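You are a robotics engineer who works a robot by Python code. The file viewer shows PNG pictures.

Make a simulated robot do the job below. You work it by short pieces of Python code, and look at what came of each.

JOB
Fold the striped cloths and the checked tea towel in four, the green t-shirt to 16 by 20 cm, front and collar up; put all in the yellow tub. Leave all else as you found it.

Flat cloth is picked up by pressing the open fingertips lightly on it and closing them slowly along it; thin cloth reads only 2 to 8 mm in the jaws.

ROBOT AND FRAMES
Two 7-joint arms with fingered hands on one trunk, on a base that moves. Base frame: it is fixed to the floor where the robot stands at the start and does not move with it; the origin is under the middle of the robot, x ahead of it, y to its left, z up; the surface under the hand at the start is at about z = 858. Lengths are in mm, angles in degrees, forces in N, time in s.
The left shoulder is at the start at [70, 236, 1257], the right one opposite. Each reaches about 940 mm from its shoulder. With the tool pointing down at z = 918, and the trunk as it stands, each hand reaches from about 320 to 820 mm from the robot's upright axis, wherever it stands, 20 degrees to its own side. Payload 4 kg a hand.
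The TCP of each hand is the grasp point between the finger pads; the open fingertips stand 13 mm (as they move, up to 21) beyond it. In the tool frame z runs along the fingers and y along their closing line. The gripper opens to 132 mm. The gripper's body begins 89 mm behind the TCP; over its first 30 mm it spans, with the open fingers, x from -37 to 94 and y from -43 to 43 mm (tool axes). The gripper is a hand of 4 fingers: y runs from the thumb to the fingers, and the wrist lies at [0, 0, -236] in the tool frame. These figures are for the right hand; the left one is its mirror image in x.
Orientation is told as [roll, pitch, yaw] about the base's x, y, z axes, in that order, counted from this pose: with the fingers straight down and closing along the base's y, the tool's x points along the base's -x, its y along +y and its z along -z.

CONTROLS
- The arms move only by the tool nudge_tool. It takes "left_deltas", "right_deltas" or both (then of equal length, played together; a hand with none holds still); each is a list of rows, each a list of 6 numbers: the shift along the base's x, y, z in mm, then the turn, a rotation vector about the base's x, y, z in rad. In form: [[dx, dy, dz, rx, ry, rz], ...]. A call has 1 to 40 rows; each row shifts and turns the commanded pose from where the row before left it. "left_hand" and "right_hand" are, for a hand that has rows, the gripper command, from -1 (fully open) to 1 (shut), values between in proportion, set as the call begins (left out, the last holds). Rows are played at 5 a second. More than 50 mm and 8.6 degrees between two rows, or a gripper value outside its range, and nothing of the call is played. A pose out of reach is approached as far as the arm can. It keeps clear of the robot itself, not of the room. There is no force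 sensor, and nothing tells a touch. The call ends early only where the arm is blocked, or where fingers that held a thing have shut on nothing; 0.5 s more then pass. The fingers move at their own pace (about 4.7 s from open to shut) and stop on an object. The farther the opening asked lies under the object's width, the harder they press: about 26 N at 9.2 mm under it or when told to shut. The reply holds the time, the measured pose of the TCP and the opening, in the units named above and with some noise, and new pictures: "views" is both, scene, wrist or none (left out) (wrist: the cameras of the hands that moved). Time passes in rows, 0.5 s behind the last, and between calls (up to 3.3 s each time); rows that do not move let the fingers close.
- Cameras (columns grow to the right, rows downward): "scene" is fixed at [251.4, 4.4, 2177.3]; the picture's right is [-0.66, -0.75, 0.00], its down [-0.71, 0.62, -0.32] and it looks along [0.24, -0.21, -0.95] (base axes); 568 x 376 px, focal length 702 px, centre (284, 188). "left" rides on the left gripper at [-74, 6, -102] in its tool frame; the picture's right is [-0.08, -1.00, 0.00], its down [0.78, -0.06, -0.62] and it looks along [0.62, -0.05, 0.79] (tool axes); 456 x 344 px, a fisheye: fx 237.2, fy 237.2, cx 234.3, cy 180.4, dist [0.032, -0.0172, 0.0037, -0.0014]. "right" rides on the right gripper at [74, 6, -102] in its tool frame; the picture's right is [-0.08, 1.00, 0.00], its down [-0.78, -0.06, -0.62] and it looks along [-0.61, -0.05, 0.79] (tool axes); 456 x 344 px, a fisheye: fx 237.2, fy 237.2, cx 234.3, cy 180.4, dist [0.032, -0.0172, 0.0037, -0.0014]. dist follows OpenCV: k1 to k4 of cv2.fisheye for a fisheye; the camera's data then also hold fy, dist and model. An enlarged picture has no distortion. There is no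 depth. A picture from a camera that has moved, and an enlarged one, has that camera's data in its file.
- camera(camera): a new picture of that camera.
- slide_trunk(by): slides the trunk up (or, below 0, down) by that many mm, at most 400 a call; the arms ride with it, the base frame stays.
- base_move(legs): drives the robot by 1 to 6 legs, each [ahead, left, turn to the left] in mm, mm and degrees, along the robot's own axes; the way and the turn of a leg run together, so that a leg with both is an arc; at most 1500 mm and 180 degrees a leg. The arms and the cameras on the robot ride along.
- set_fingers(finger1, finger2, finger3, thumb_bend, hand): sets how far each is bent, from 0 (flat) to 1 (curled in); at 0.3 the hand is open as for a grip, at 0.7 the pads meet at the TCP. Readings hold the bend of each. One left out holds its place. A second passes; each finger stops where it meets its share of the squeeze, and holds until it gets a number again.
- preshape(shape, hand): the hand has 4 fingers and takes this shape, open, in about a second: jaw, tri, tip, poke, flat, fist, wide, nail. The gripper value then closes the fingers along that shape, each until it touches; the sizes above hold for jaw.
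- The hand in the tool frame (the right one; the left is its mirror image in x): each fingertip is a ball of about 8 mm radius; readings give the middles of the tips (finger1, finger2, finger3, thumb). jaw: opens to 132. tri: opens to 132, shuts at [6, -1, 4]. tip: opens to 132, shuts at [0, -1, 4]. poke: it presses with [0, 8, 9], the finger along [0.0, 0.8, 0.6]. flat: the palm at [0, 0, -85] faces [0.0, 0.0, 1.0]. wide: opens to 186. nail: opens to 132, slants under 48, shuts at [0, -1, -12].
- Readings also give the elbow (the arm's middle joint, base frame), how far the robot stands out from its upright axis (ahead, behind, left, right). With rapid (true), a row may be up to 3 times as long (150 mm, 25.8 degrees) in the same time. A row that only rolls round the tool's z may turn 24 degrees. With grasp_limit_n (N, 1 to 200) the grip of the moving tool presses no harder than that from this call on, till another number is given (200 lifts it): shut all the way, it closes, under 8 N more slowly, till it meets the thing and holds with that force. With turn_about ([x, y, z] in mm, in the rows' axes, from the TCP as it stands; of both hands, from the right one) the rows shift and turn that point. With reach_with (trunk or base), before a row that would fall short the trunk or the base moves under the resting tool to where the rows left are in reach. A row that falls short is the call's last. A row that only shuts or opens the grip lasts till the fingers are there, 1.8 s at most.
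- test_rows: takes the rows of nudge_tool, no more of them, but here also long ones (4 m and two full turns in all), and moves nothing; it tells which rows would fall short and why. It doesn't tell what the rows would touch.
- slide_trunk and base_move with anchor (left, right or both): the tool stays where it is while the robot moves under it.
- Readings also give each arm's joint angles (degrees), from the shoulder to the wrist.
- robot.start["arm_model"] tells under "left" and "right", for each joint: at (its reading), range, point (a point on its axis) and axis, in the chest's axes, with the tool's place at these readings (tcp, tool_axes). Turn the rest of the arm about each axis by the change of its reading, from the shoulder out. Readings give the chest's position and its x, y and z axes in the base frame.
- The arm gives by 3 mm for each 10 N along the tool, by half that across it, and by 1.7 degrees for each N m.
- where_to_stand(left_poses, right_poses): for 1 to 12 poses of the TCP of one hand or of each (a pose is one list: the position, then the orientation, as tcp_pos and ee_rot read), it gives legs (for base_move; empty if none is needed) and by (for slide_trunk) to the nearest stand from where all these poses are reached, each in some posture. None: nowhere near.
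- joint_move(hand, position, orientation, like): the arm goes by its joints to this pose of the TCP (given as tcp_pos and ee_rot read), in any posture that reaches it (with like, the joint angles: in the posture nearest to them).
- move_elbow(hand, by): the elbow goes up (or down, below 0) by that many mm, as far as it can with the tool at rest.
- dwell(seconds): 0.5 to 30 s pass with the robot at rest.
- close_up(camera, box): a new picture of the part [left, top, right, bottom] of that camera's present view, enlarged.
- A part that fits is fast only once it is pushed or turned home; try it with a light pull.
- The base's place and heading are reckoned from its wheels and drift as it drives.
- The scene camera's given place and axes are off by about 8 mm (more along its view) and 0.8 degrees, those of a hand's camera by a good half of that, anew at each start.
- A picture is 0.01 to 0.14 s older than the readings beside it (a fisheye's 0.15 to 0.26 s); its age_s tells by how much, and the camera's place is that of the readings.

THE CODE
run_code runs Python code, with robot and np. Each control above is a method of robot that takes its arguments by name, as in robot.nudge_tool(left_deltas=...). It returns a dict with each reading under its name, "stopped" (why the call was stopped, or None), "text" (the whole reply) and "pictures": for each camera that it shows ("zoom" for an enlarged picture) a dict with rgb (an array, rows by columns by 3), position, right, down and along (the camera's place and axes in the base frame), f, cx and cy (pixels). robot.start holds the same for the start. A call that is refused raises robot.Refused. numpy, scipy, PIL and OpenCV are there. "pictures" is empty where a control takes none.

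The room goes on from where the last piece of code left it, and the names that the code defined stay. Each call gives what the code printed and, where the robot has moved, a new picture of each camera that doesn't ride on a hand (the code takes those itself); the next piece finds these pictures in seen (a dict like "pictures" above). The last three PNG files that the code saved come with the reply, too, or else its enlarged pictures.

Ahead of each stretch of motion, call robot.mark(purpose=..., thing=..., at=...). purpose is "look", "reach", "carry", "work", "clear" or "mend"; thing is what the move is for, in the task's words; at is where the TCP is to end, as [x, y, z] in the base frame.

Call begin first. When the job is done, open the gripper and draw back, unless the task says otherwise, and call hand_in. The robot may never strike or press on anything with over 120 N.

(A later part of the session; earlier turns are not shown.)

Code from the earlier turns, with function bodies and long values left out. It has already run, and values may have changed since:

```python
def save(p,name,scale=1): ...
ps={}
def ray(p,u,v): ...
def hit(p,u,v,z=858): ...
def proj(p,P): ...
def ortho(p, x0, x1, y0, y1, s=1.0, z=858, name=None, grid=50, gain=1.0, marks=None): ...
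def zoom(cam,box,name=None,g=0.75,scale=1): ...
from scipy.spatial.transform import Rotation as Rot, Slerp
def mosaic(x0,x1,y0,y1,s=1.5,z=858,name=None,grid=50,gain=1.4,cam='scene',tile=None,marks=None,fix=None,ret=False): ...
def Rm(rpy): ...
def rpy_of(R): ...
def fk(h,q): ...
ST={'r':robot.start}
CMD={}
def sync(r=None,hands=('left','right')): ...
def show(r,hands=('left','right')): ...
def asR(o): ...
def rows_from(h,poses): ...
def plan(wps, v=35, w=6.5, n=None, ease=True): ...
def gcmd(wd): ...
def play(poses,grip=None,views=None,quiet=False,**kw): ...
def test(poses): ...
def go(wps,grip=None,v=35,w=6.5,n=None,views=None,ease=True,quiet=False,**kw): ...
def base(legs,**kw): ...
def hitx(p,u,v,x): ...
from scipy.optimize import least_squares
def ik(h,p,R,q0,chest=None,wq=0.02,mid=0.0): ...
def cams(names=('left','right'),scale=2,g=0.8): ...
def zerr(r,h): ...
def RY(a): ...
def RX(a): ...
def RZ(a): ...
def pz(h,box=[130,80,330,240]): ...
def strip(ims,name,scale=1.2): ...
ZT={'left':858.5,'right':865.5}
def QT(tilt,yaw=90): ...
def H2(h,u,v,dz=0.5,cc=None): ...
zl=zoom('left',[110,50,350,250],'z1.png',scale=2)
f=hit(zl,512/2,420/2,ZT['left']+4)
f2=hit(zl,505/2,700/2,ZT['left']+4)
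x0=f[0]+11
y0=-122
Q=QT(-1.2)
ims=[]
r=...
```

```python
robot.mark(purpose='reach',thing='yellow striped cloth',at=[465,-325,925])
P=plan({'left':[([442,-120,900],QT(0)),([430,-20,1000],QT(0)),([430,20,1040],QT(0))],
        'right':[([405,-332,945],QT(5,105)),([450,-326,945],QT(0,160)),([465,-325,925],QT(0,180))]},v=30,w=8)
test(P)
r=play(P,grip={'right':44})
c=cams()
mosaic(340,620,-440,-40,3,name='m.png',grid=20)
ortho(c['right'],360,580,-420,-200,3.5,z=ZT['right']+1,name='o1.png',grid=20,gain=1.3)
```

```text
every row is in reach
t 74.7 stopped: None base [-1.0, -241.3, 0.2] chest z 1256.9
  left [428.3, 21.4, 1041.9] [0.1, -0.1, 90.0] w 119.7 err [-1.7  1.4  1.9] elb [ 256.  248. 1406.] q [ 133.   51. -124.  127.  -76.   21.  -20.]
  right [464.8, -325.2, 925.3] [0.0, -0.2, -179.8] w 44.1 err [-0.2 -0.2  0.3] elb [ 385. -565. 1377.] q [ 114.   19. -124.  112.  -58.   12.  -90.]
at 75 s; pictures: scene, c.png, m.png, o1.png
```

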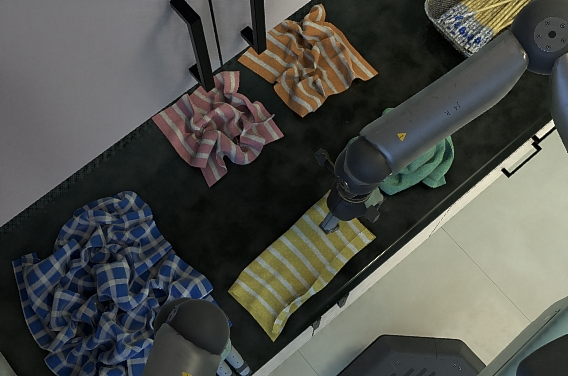

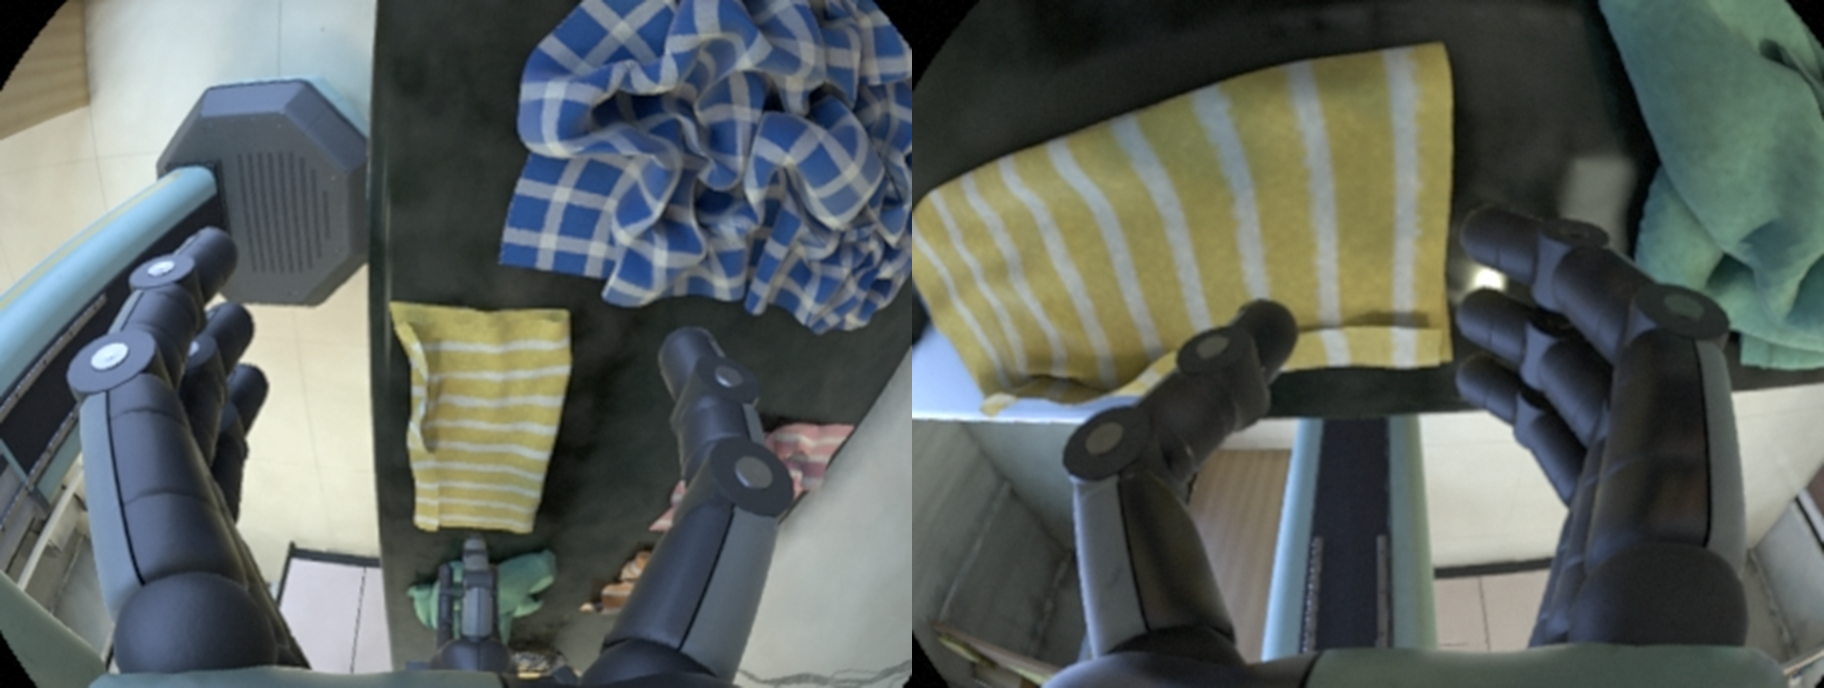

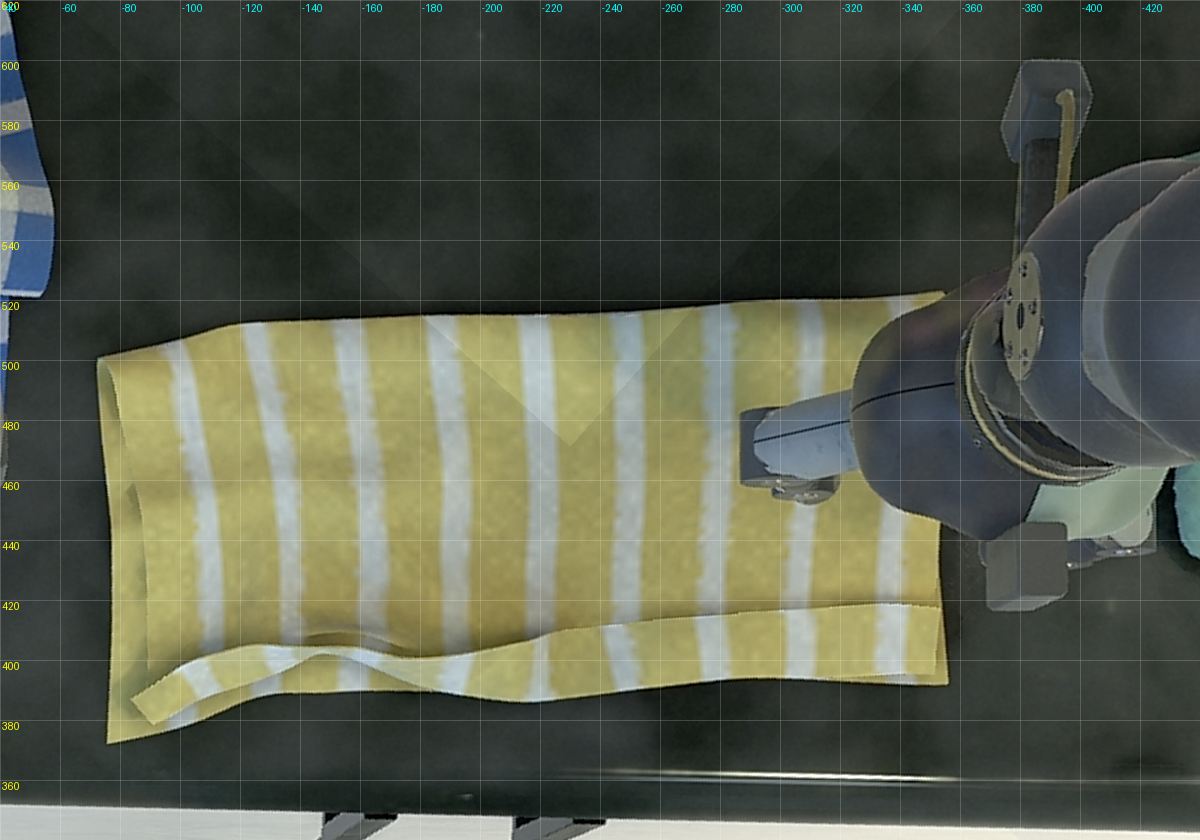

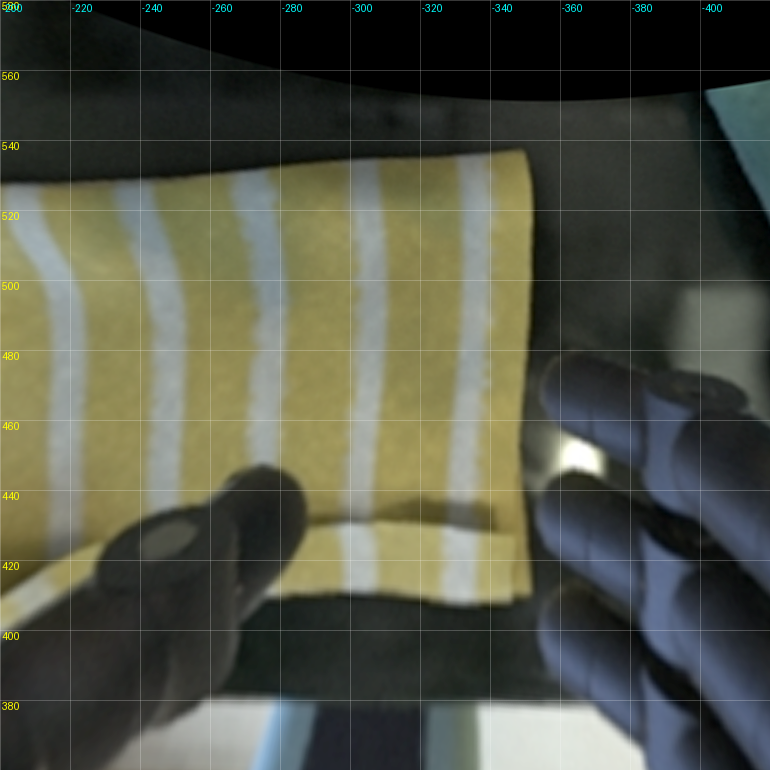

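```python
def lean(Q,a):
    # lean the hand a degrees so that the thumb side is lower
    return Q@Rot.from_euler('x',-a,degrees=True).as_matrix()
Q=lean(Rm([0,0,180]),1.8); print((Q@np.array([0,-30,0]))[2])
robot.mark(purpose='reach',thing='yellow striped cloth',at=[473,-313,875.5])
r=go({'right':[([473,-313,900],Q),([473,-313,875.5],Q)]},v=12)
print(r['right_fingertips'])
ims=[pz('right')]
def press(hs,base0,want=3.3,tol=1.2,maxit=3):
    for i in range(maxit):
        d={h:want-(zerr(ST['r'],h)-base0[h]) for h in hs}
        if all(abs(v)<tol for v in d.values()): break
        go({h:[(CMD[h][0]+[0,0,-(d[h] if abs(d[h])>=tol else 0)],None)] for h in hs},n=1)
press(['right'],{'right':0.3})
robot.mark(purpose='work',thing='yellow striped cloth',at=CMD['right'][0].tolist())
r=go({'right':[(CMD['right'][0],None)]},grip={'right':24},n=1); print(r['right_fingertips']); ims.append(pz('right'))
r=go({'right':[(CMD['right'][0],None)]},grip={'right':0},n=1); print(r['right_fingertips']); ims.append(pz('right'))
strip(ims,'s.png')
zl=zoom('left',[190,230,290,310],'z2.png',scale=2)
```

```text
-0.9423227723438488
t 76.3 stopped: None base [-1.0, -241.3, 0.2] chest z 1256.6
  right [472.7, -312.1, 878.1] [1.7, 0.1, -179.8] w 44.1 err [-0.3  0.9  2.6] elb [ 401. -532. 1349.] q [ 109.   13. -126.  106.  -56.    9.  -90.]
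[[22.7, 29.6, 5.0], [-0.2, 29.2, 5.3], [-22.4, 29.8, 5.2], [-0.3, -31.7, 3.2]]
t 78.0 stopped: None base [-1.0, -241.3, 0.2] chest z 1256.5
  right [472.8, -313.1, 875.9] [1.9, 0.0, -179.8] w 17.8 err [-0.2 -0.1  0.4] elb [ 402. -532. 1348.] q [ 108.   13. -127.  106.  -56.    9.  -90.]
[[22.5, 9.2, 3.0], [-0.1, 11.5, 2.7], [-22.9, 11.2, 2.3], [0.4, -8.7, -2.4]]
t 79.3 stopped: None base [-1.0, -241.3, 0.2] chest z 1256.6
  right [472.4, -312.5, 876.7] [2.0, 0.0, -179.8] w 6.7 err [-0.6  0.5  1.2] elb [ 402. -531. 1348.] q [ 108.   13. -127.  106.  -56.    9.  -90.]
[[23.1, -2.1, 0.2], [0.4, 10.3, 3.9], [-23.4, -2.4, 0.0], [0.6, -4.9, -1.0]]
at 79 s; pictures: scene, s.png, z2.png
```

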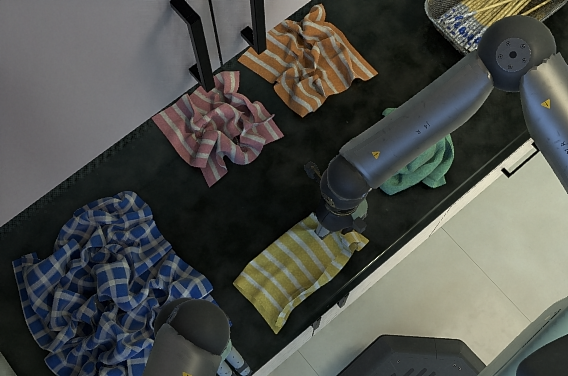

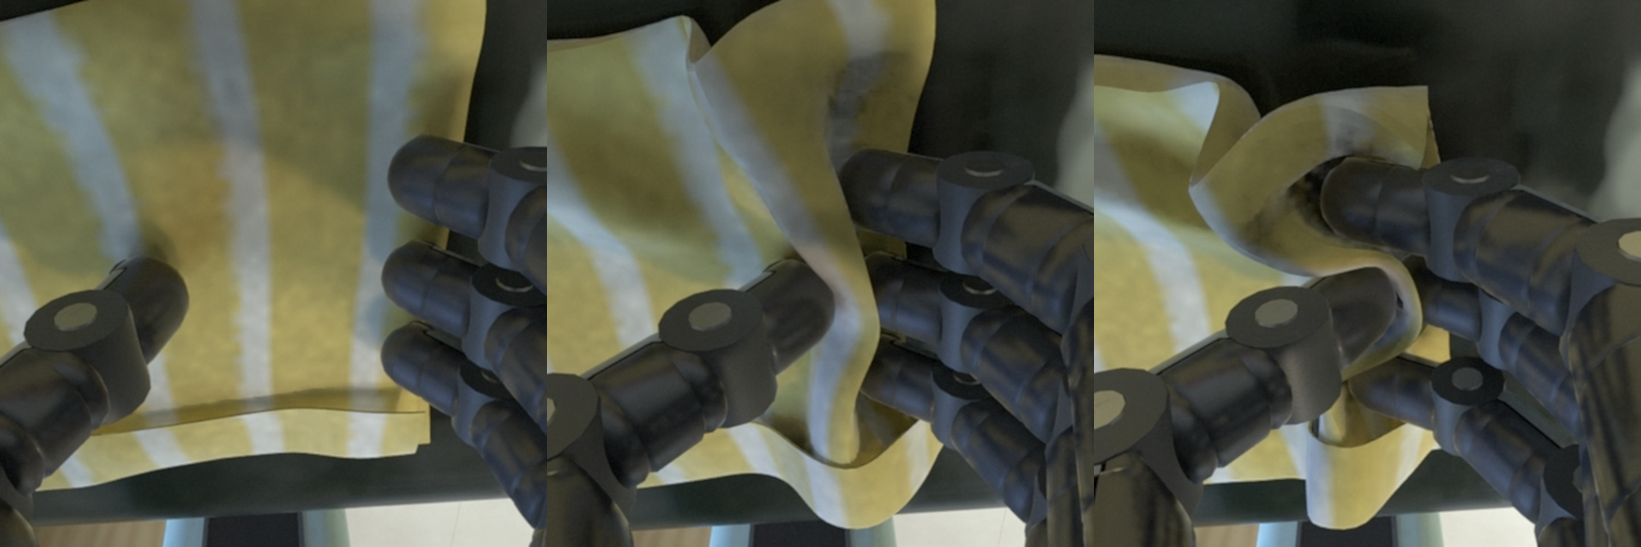

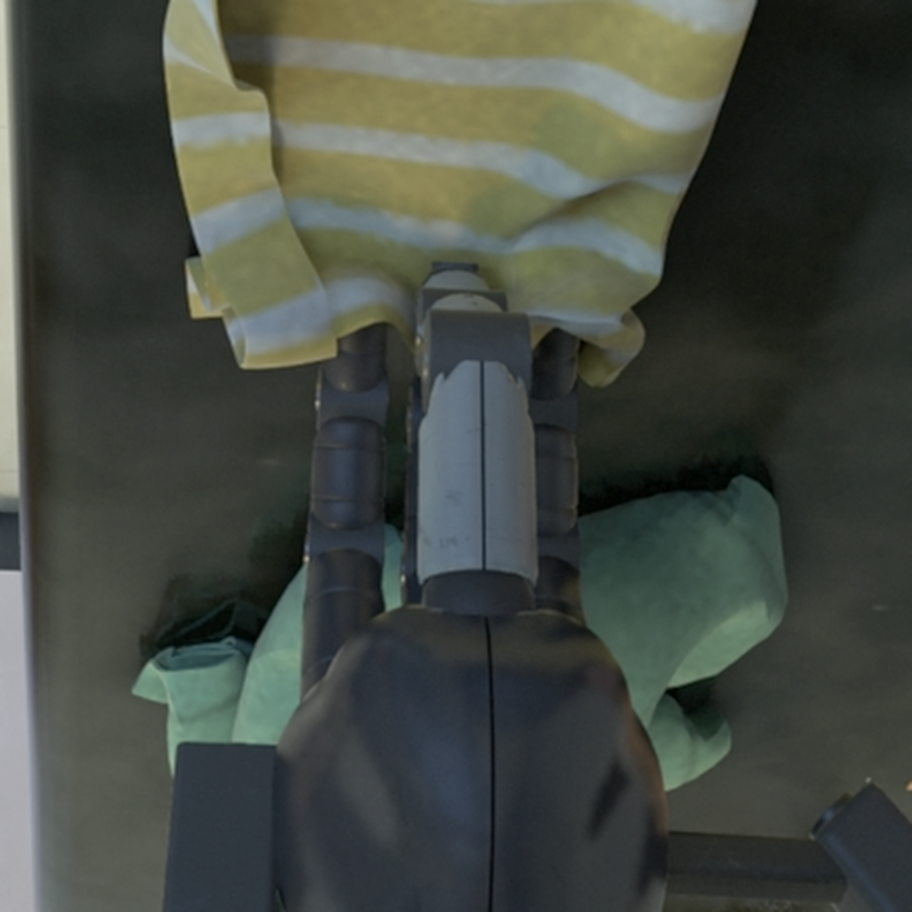

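```python
robot.mark(purpose='carry',thing='yellow striped cloth',at=[440,-330,1220])
Q=Rm([0,0,180])
P=plan({'right':[([468,-290,960],Q),([455,-260,1080],Q),([440,-330,1220],Q)]},v=28)
test(P); r=play(P)
print(r['right_fingertips'])
c=cams()
zs=zoom('scene',[230,90,450,290],'z3.png',scale=2)
```

```text
every row is in reach
t 82.9 stopped: None base [-1.0, -241.3, 0.2] chest z 1256.8
  right [440.1, -329.6, 1220.4] [0.0, -0.2, 179.8] w 0.0 err [0.1 0.4 0.4] elb [ 249. -573. 1541.] q [ 150.   20. -117.  108.  -70.   52.  -97.]
[[23.2, -9.8, -1.4], [-0.2, 13.9, 7.2], [-23.4, -9.5, -0.7], [0.1, -0.4, -0.6]]
at 84 s; pictures: scene, c.png, z3.png
```

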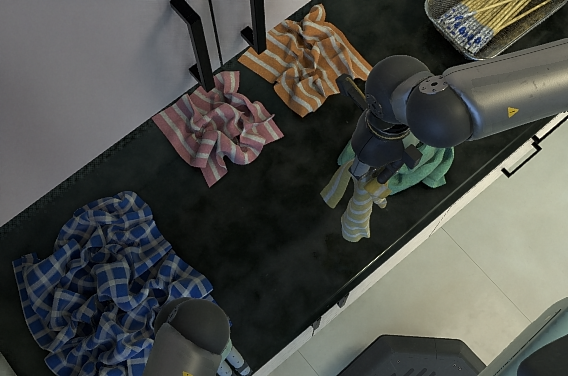

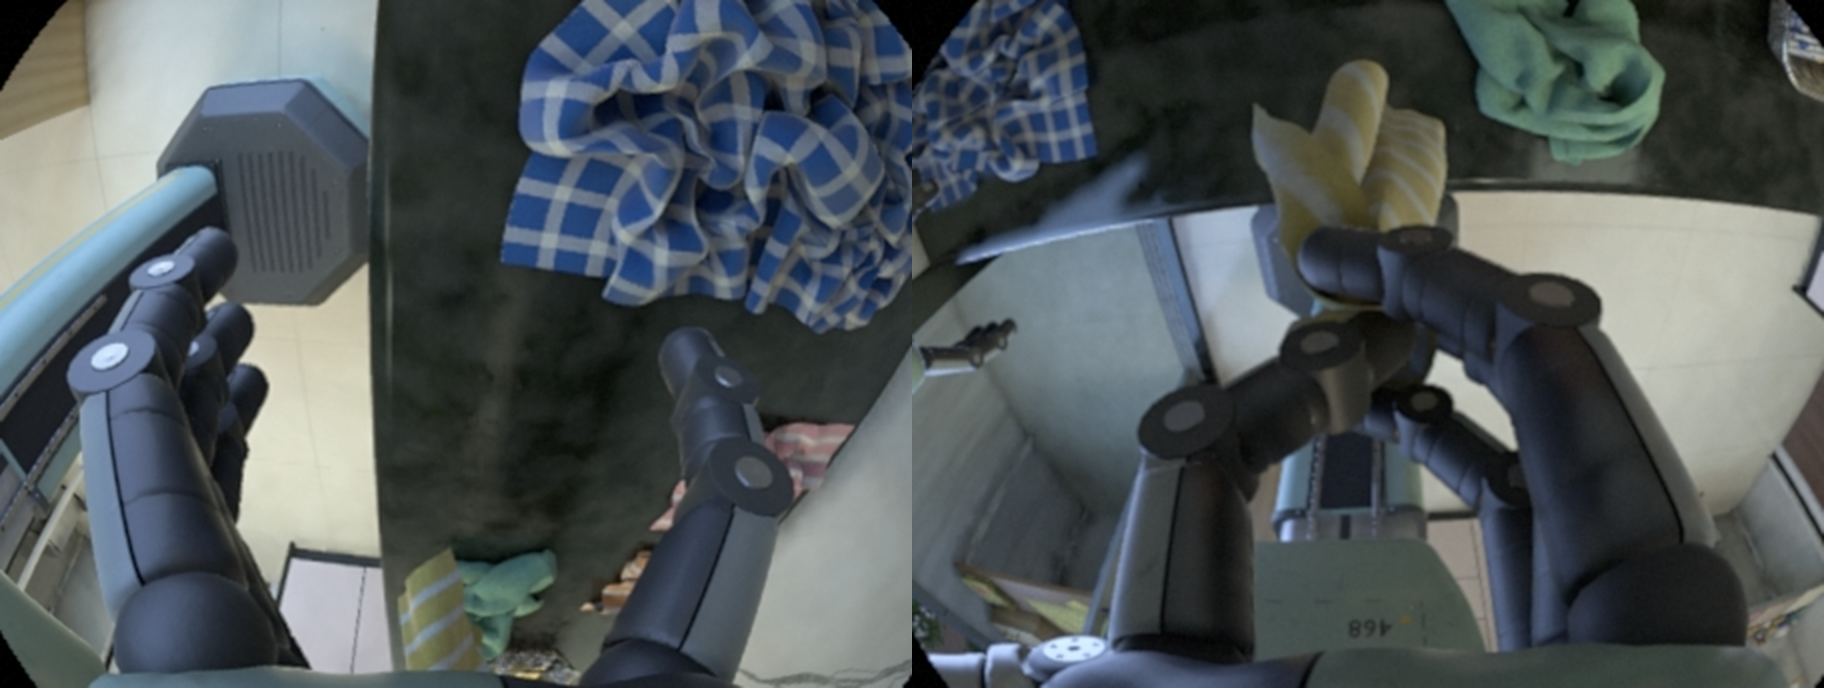

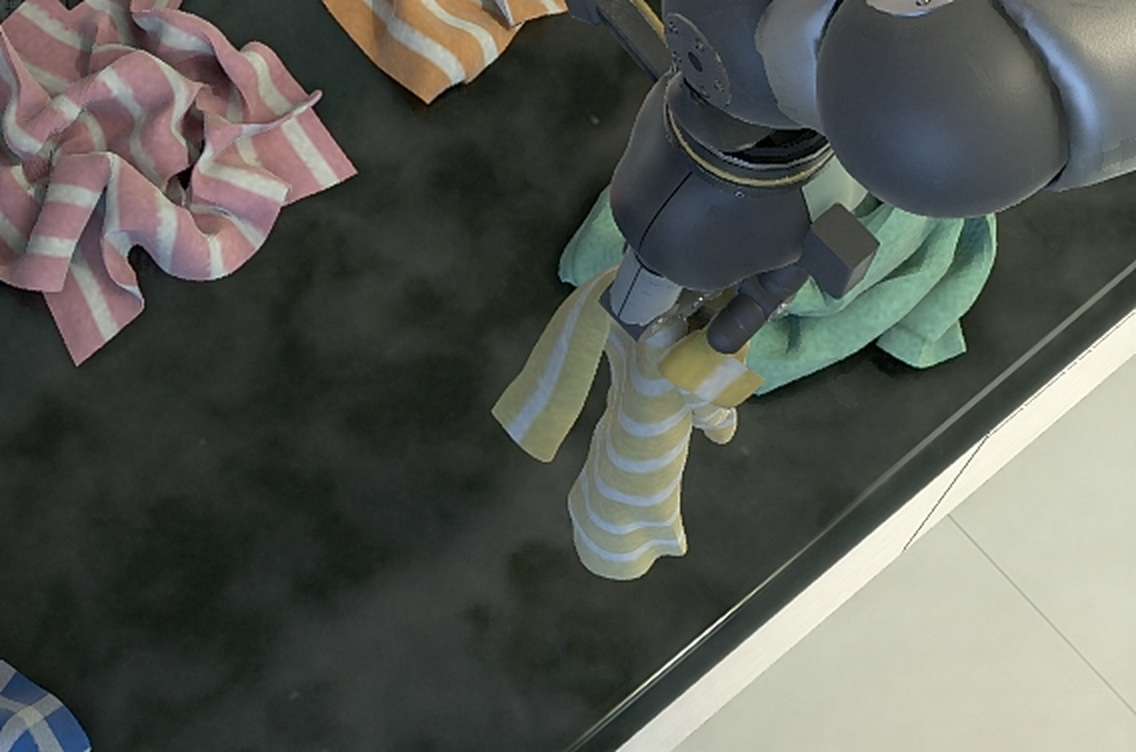

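```python
zr=zoom('right',[150,15,310,175],'z1.png',scale=2)
zl=zoom('left',[180,260,280,344],'z2.png',scale=1.6)
zs=zoom('scene',[310,160,410,250],'z3.png',scale=2)
print(hit(zl,0,0))
```

```text
[ 320.71370578 -344.32037777  858.        ]
at 87 s; pictures: z1.png, z2.png, z3.png
```

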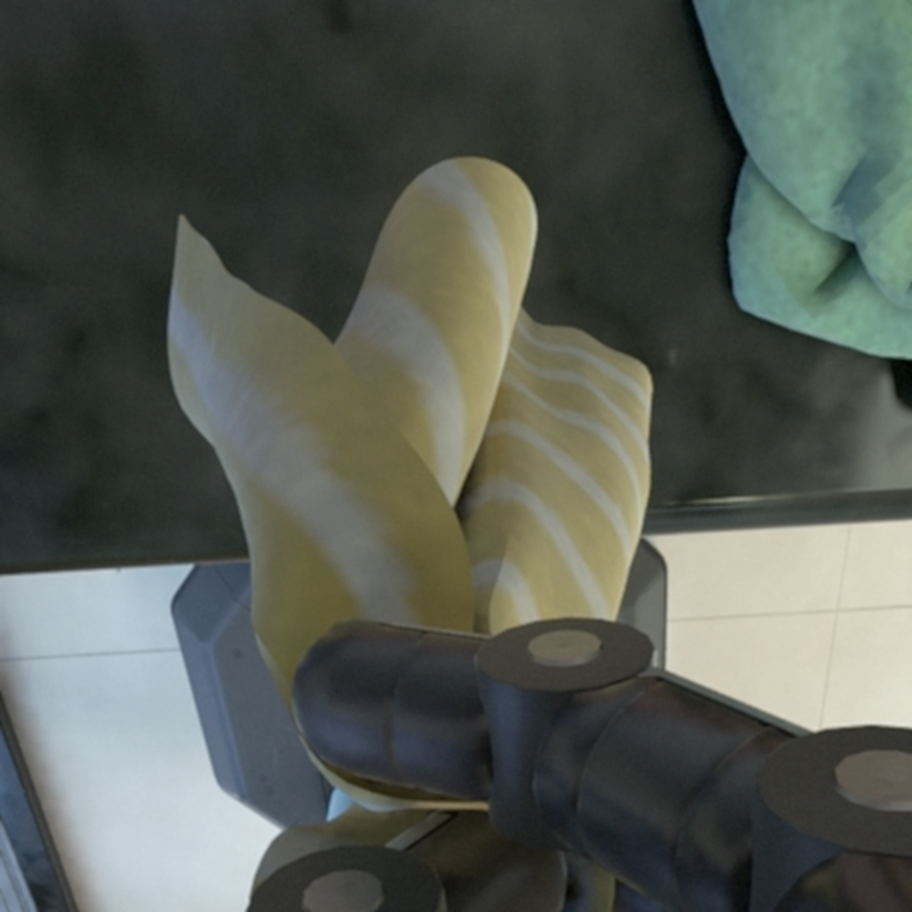

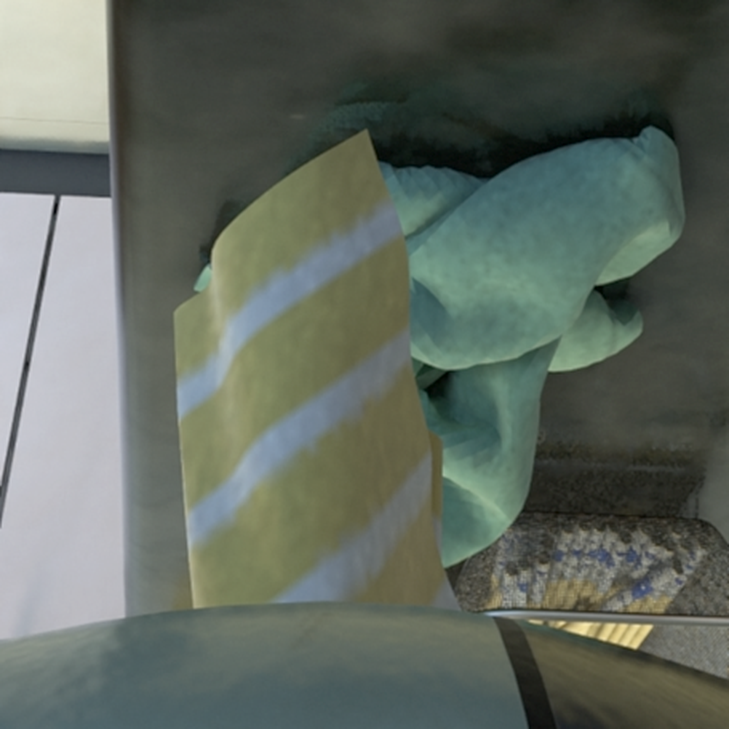

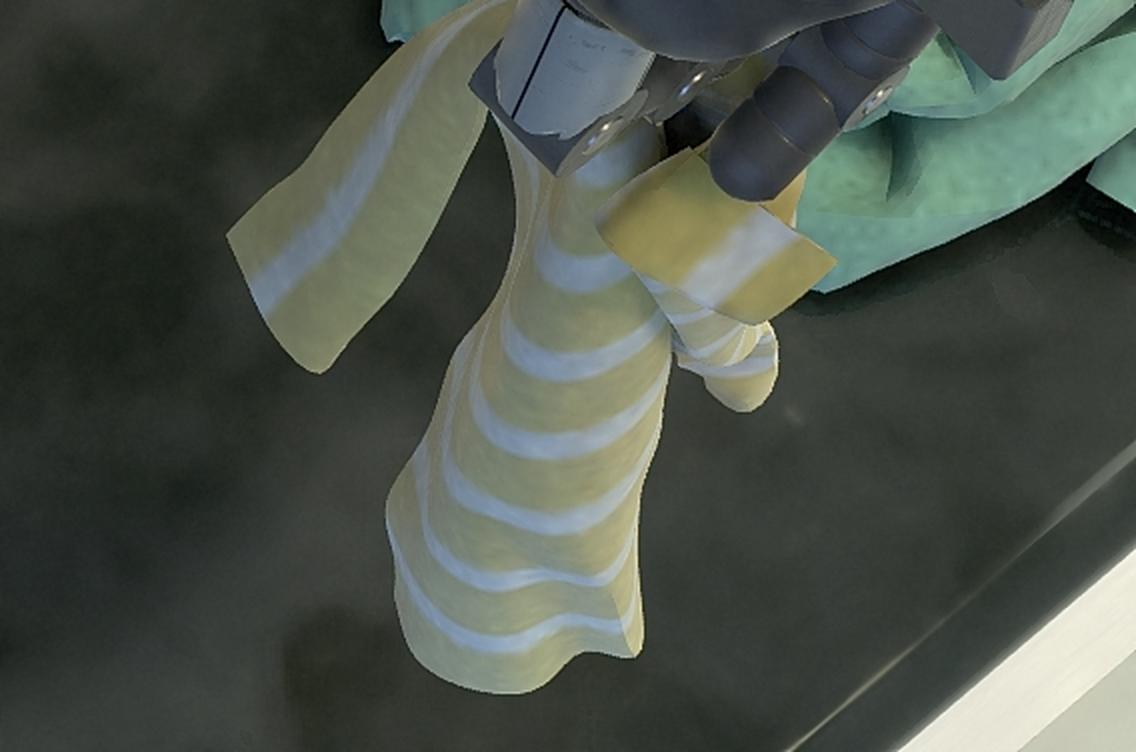

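```python
robot.mark(purpose='mend',thing='yellow striped cloth',at=[490,-345,895])
Q=Rm([0,0,180]); QL=Rm([0,0,90])
P=plan({'right':[([455,-150,1200],Q),([465,-110,1160],Q),([480,-190,1020],Q),([490,-280,930],Q),([490,-345,895],Q)],
        'left':[([430,90,1040],QL),([430,110,1030],QL),([430,100,1020],QL),([430,70,1010],QL),([430,50,1010],QL)]},v=40)
test(P); r=play(P)
c=cams()
mosaic(340,720,-480,40,2,name='m.png')
```

```text
every row is in reach
t 90.5 stopped: None base [-1.0, -241.3, 0.2] chest z 1256.2
  right [489.0, -344.5, 895.9] [0.0, -0.1, -179.9] w 0.0 err [-1.   0.5  0.9] elb [ 390. -568. 1361.] q [ 111.   19. -128.  107.  -55.   11.  -96.]
  left [428.4, 51.6, 1011.2] [0.1, -0.1, 90.0] w 119.7 err [-1.6  1.6  1.2] elb [ 247.  267. 1382.] q [ 130.   56. -127.  126.  -76.   16.  -25.]
at 91 s; pictures: scene, c.png, m.png
```

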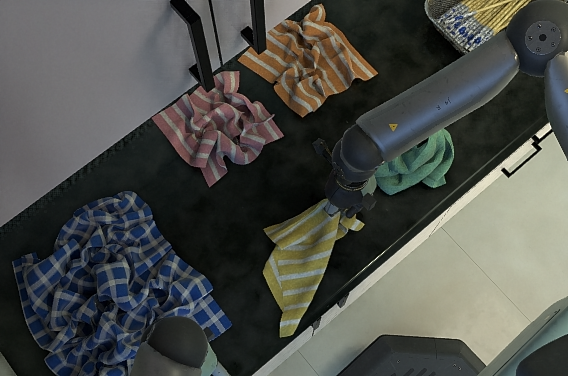

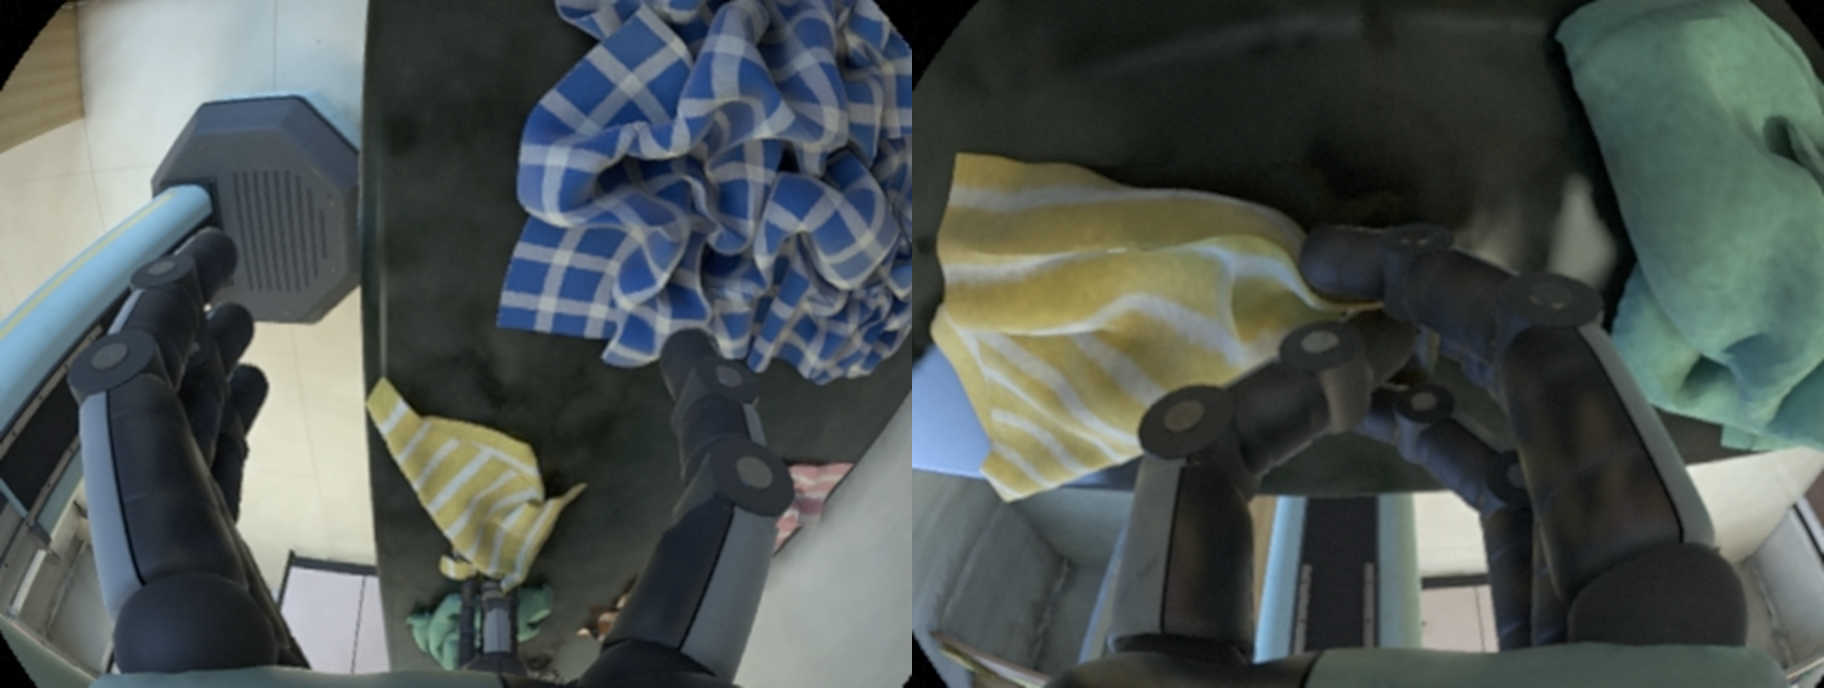

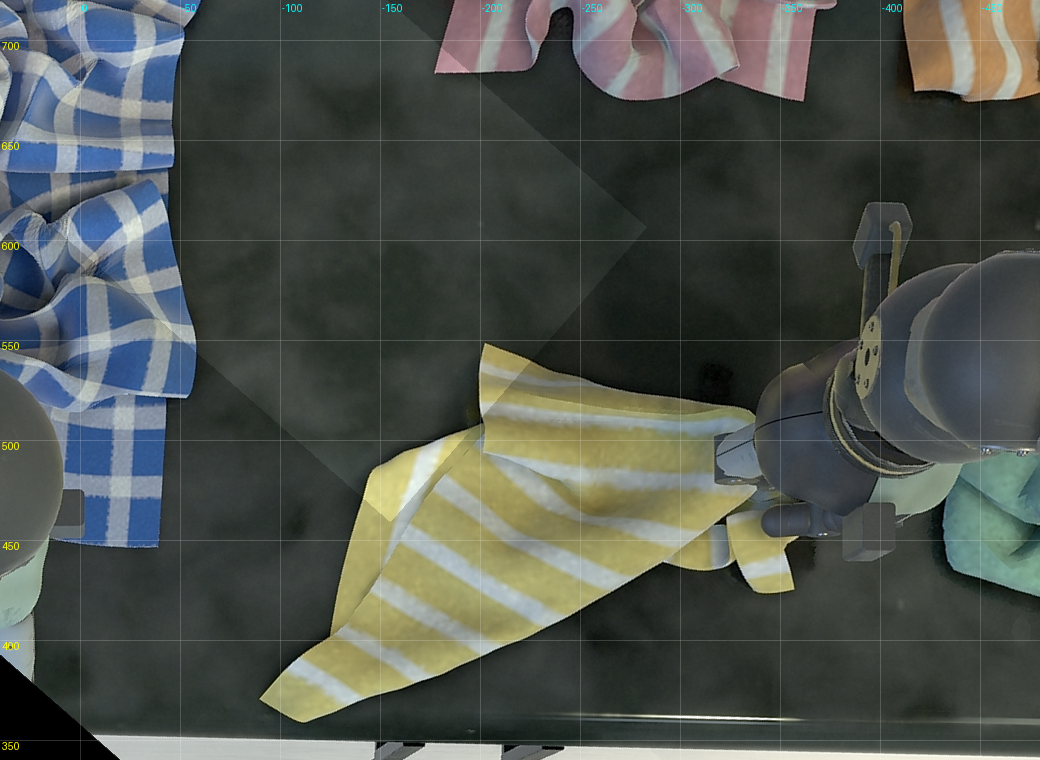

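```python
zl=zoom('left',[175,180,305,305],'z2.png',scale=2)
zs=zoom('scene',[245,190,385,345],'z3.png',scale=2)
zr=zoom('right',[0,60,200,260],'z1.png',scale=2)
```

```text
at 91 s; pictures: z2.png, z3.png, z1.png
```

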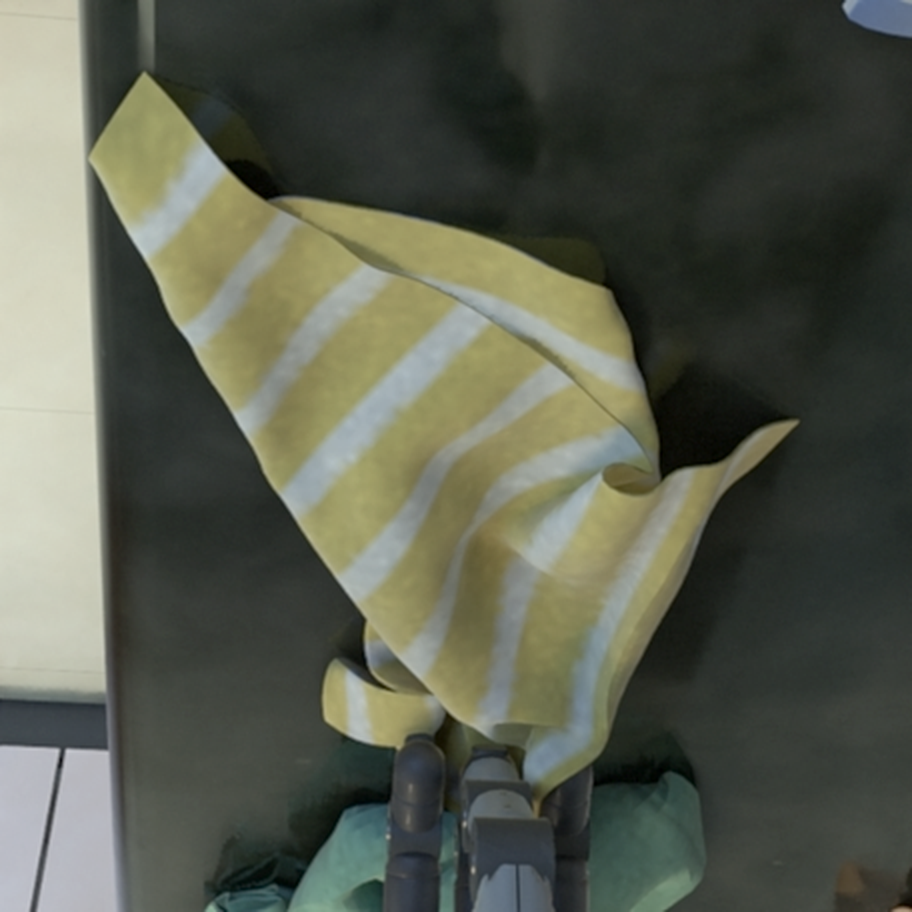

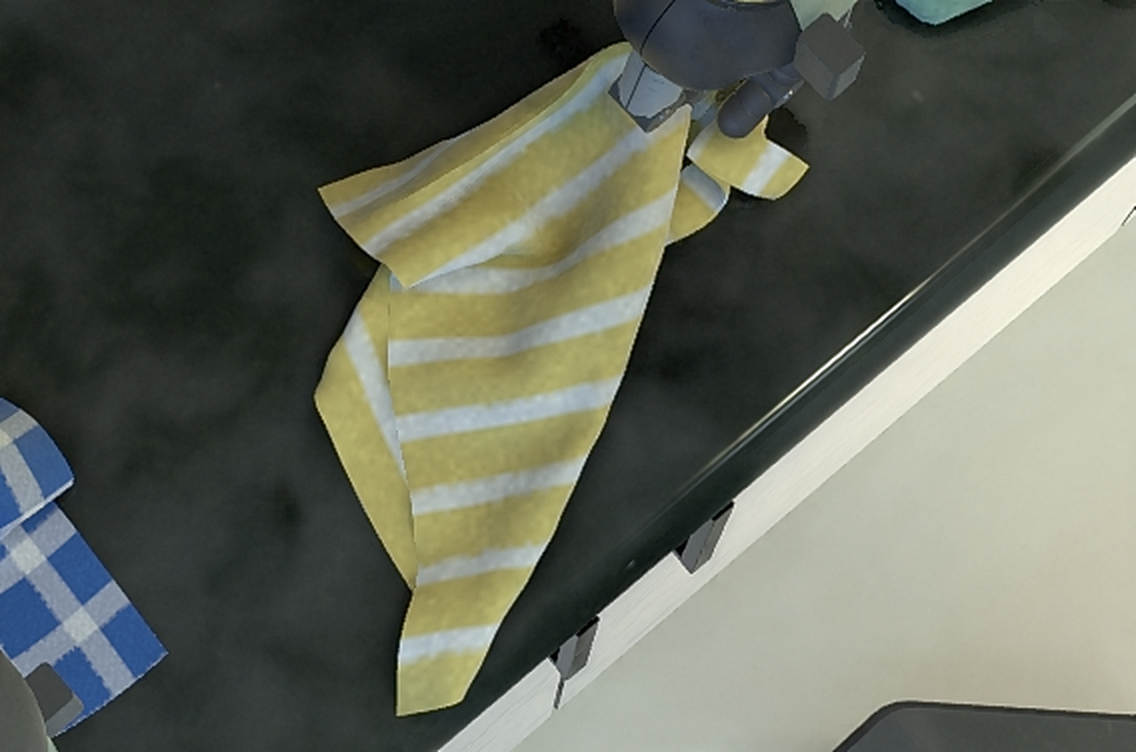

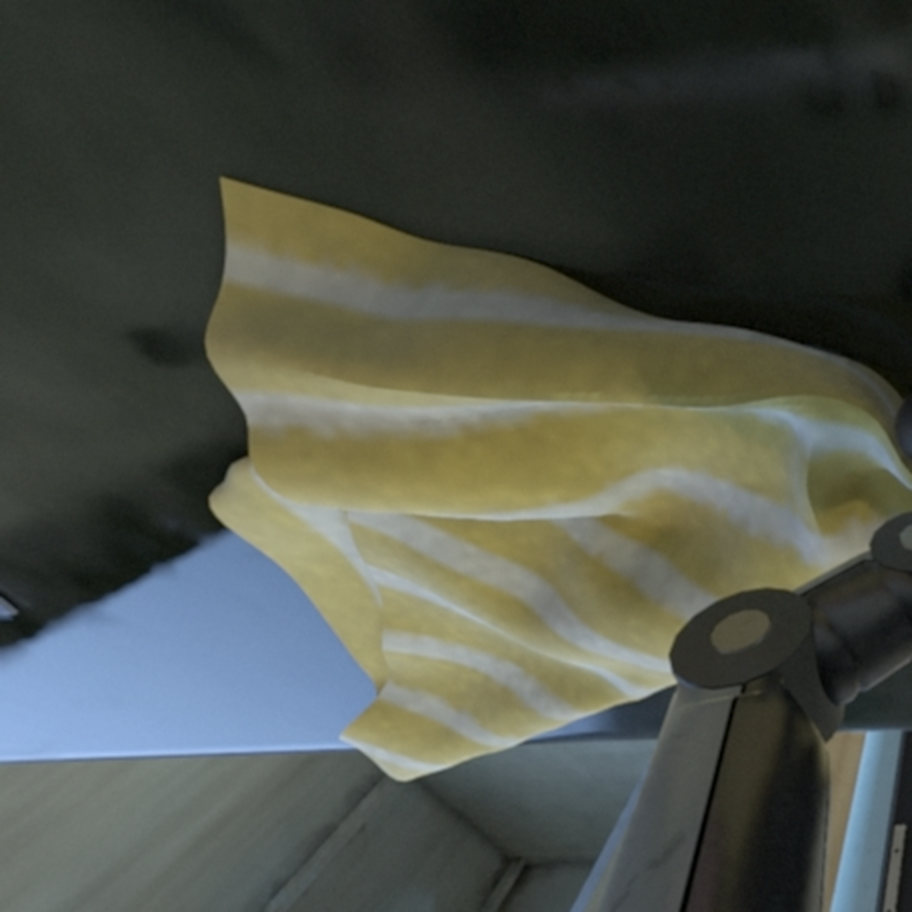

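```python
OFF={'left':np.array([0,0,0.]),'right':np.array([2,0,7.])}  # arm reading minus world
TZ=858.5
# scene fix: small rotation + shift fitted on table points
sc=ps['scene']
cor_s=[(564/2,667/2),(792/2,479/2),(604/2,263/2),(383/2,434/2),(756/2,147/2),(465/2,648/2)]
cor_w=[(381,-93),(371.5,-376),(661,-392),(664,-114),(654,-602),(451.6,-35)]
SF=np.zeros(6)
def sfix(p,x=None):
    x=SF if x is None else x
    q=dict(p); Rr=Rot.from_rotvec(x[3:]).as_matrix()
    q['position']=np.array(p['position'])+x[:3]
    for k in ('right','down','along'): q[k]=Rr@np.array(p[k])
    return q
def res(x):
    q=sfix(sc,x)
    e=[(hit(q,u,v,TZ)[:2]-w)/2 for (u,v),w in zip(cor_s,cor_w)]
    return np.r_[np.ravel(e),x[:3]/8,x[3:]/0.012]
s=least_squares(res,np.zeros(6),x_scale=[1,1,1,.001,.001,.001]); SF=s.x; print(SF,np.round(s.fun[:12]*2,1))
def hfix(p,h):
    q=dict(p); q['position']=np.array(p['position'])-OFF[h]; return q
def tri(obs):
    A=np.zeros((3,3)); b=np.zeros(3)
    for p,u,v in obs:
        d=ray(p,u,v); M=np.eye(3)-np.outer(d,d); A+=M; b+=M@p['position']
    X=np.linalg.solve(A,b)
    return np.round(X,1),[round(float(np.linalg.norm(np.cross(X-p['position'],ray(p,u,v)))),1) for p,u,v in obs]
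L,S,Rr=hfix(zl,'left'),sfix(zs),hfix(zr,'right')
print('A',tri([(L,799/2,420/2),(S,318/2,188/2),(Rr,221/2,177/2)]))
print('B',tri([(L,145/2,71/2),(S,397/2,715/2),(Rr,341/2,738/2)]))
print('B2',tri([(L,90/2,160/2),(S,463/2,703/2),(Rr,402/2,780/2)]))
print('A2',tri([(S,368/2,248/2),(Rr,240/2,410/2)]))
print('edge',hit(L,80/2,100/2,TZ-8),hit(L,105/2,700/2,TZ-8),hit(S,440/2,750/2,TZ-10),hit(S,1130/2,160/2,TZ-10),hit(Rr,100/2,760/2,TZ-4))
```

```text
[-5.26969027e-01  4.36180320e+00 -2.23796903e+00 -1.28534594e-03
 -5.75192966e-03  3.08226518e-04] [-0.8 -1.6 -1.4 -2.4 -1.5 -0.7  2.2  4.7 -0.9  1.4  2.4 -1.8]
A (array([ 557. , -201.6,  858.3]), [3.4, 2.4, 4.4])
B (array([381.7, -86.3, 859.2]), [4.2, 4.1, 7.2])
B2 (array([ 367.9, -107.2,  868. ]), [2.7, 4.3, 5.4])
A2 (array([ 521.6, -194.5,  879. ]), [2.6, 2.6])
edge [ 362.0578804  -108.60132706  850.5       ] [ 353.52483577 -388.71828741  850.5       ] [357.78138883 -91.19609956 848.5       ] [ 349.918787   -456.04778381  848.5       ] [378.05307998  31.32534841 854.5       ]
at 91 s; pictures: none, as the robot has not moved
```

```python
robot.mark(purpose='mend',thing='yellow striped cloth',at=[520,-216,915])
Q=lean(Rm([0,0,74]),2)
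P=plan({'left':[([490,-120,960],Rm([0,0,82])),([520,-216,915],Q)]},v=30)
test(P); r=play(P,grip={'left':36})
c=cams()
zl=zoom('left',[110,50,350,250],'z1.png',scale=2)
zr=zoom('right',[0,60,200,260],'z2.png',scale=2)
```

```text
every row is in reach
t 94.2 stopped: None base [-1.0, -241.3, 0.2] chest z 1256.7
  left [518.5, -214.4, 916.6] [1.9, -0.1, 74.2] w 36.5 err [-1.5  1.6  1.6] elb [ 405.   17. 1351.] q [ 108.    8. -121.   93.  -62.   18.  -22.]
at 94 s; pictures: scene, c.png, z1.png, z2.png
```

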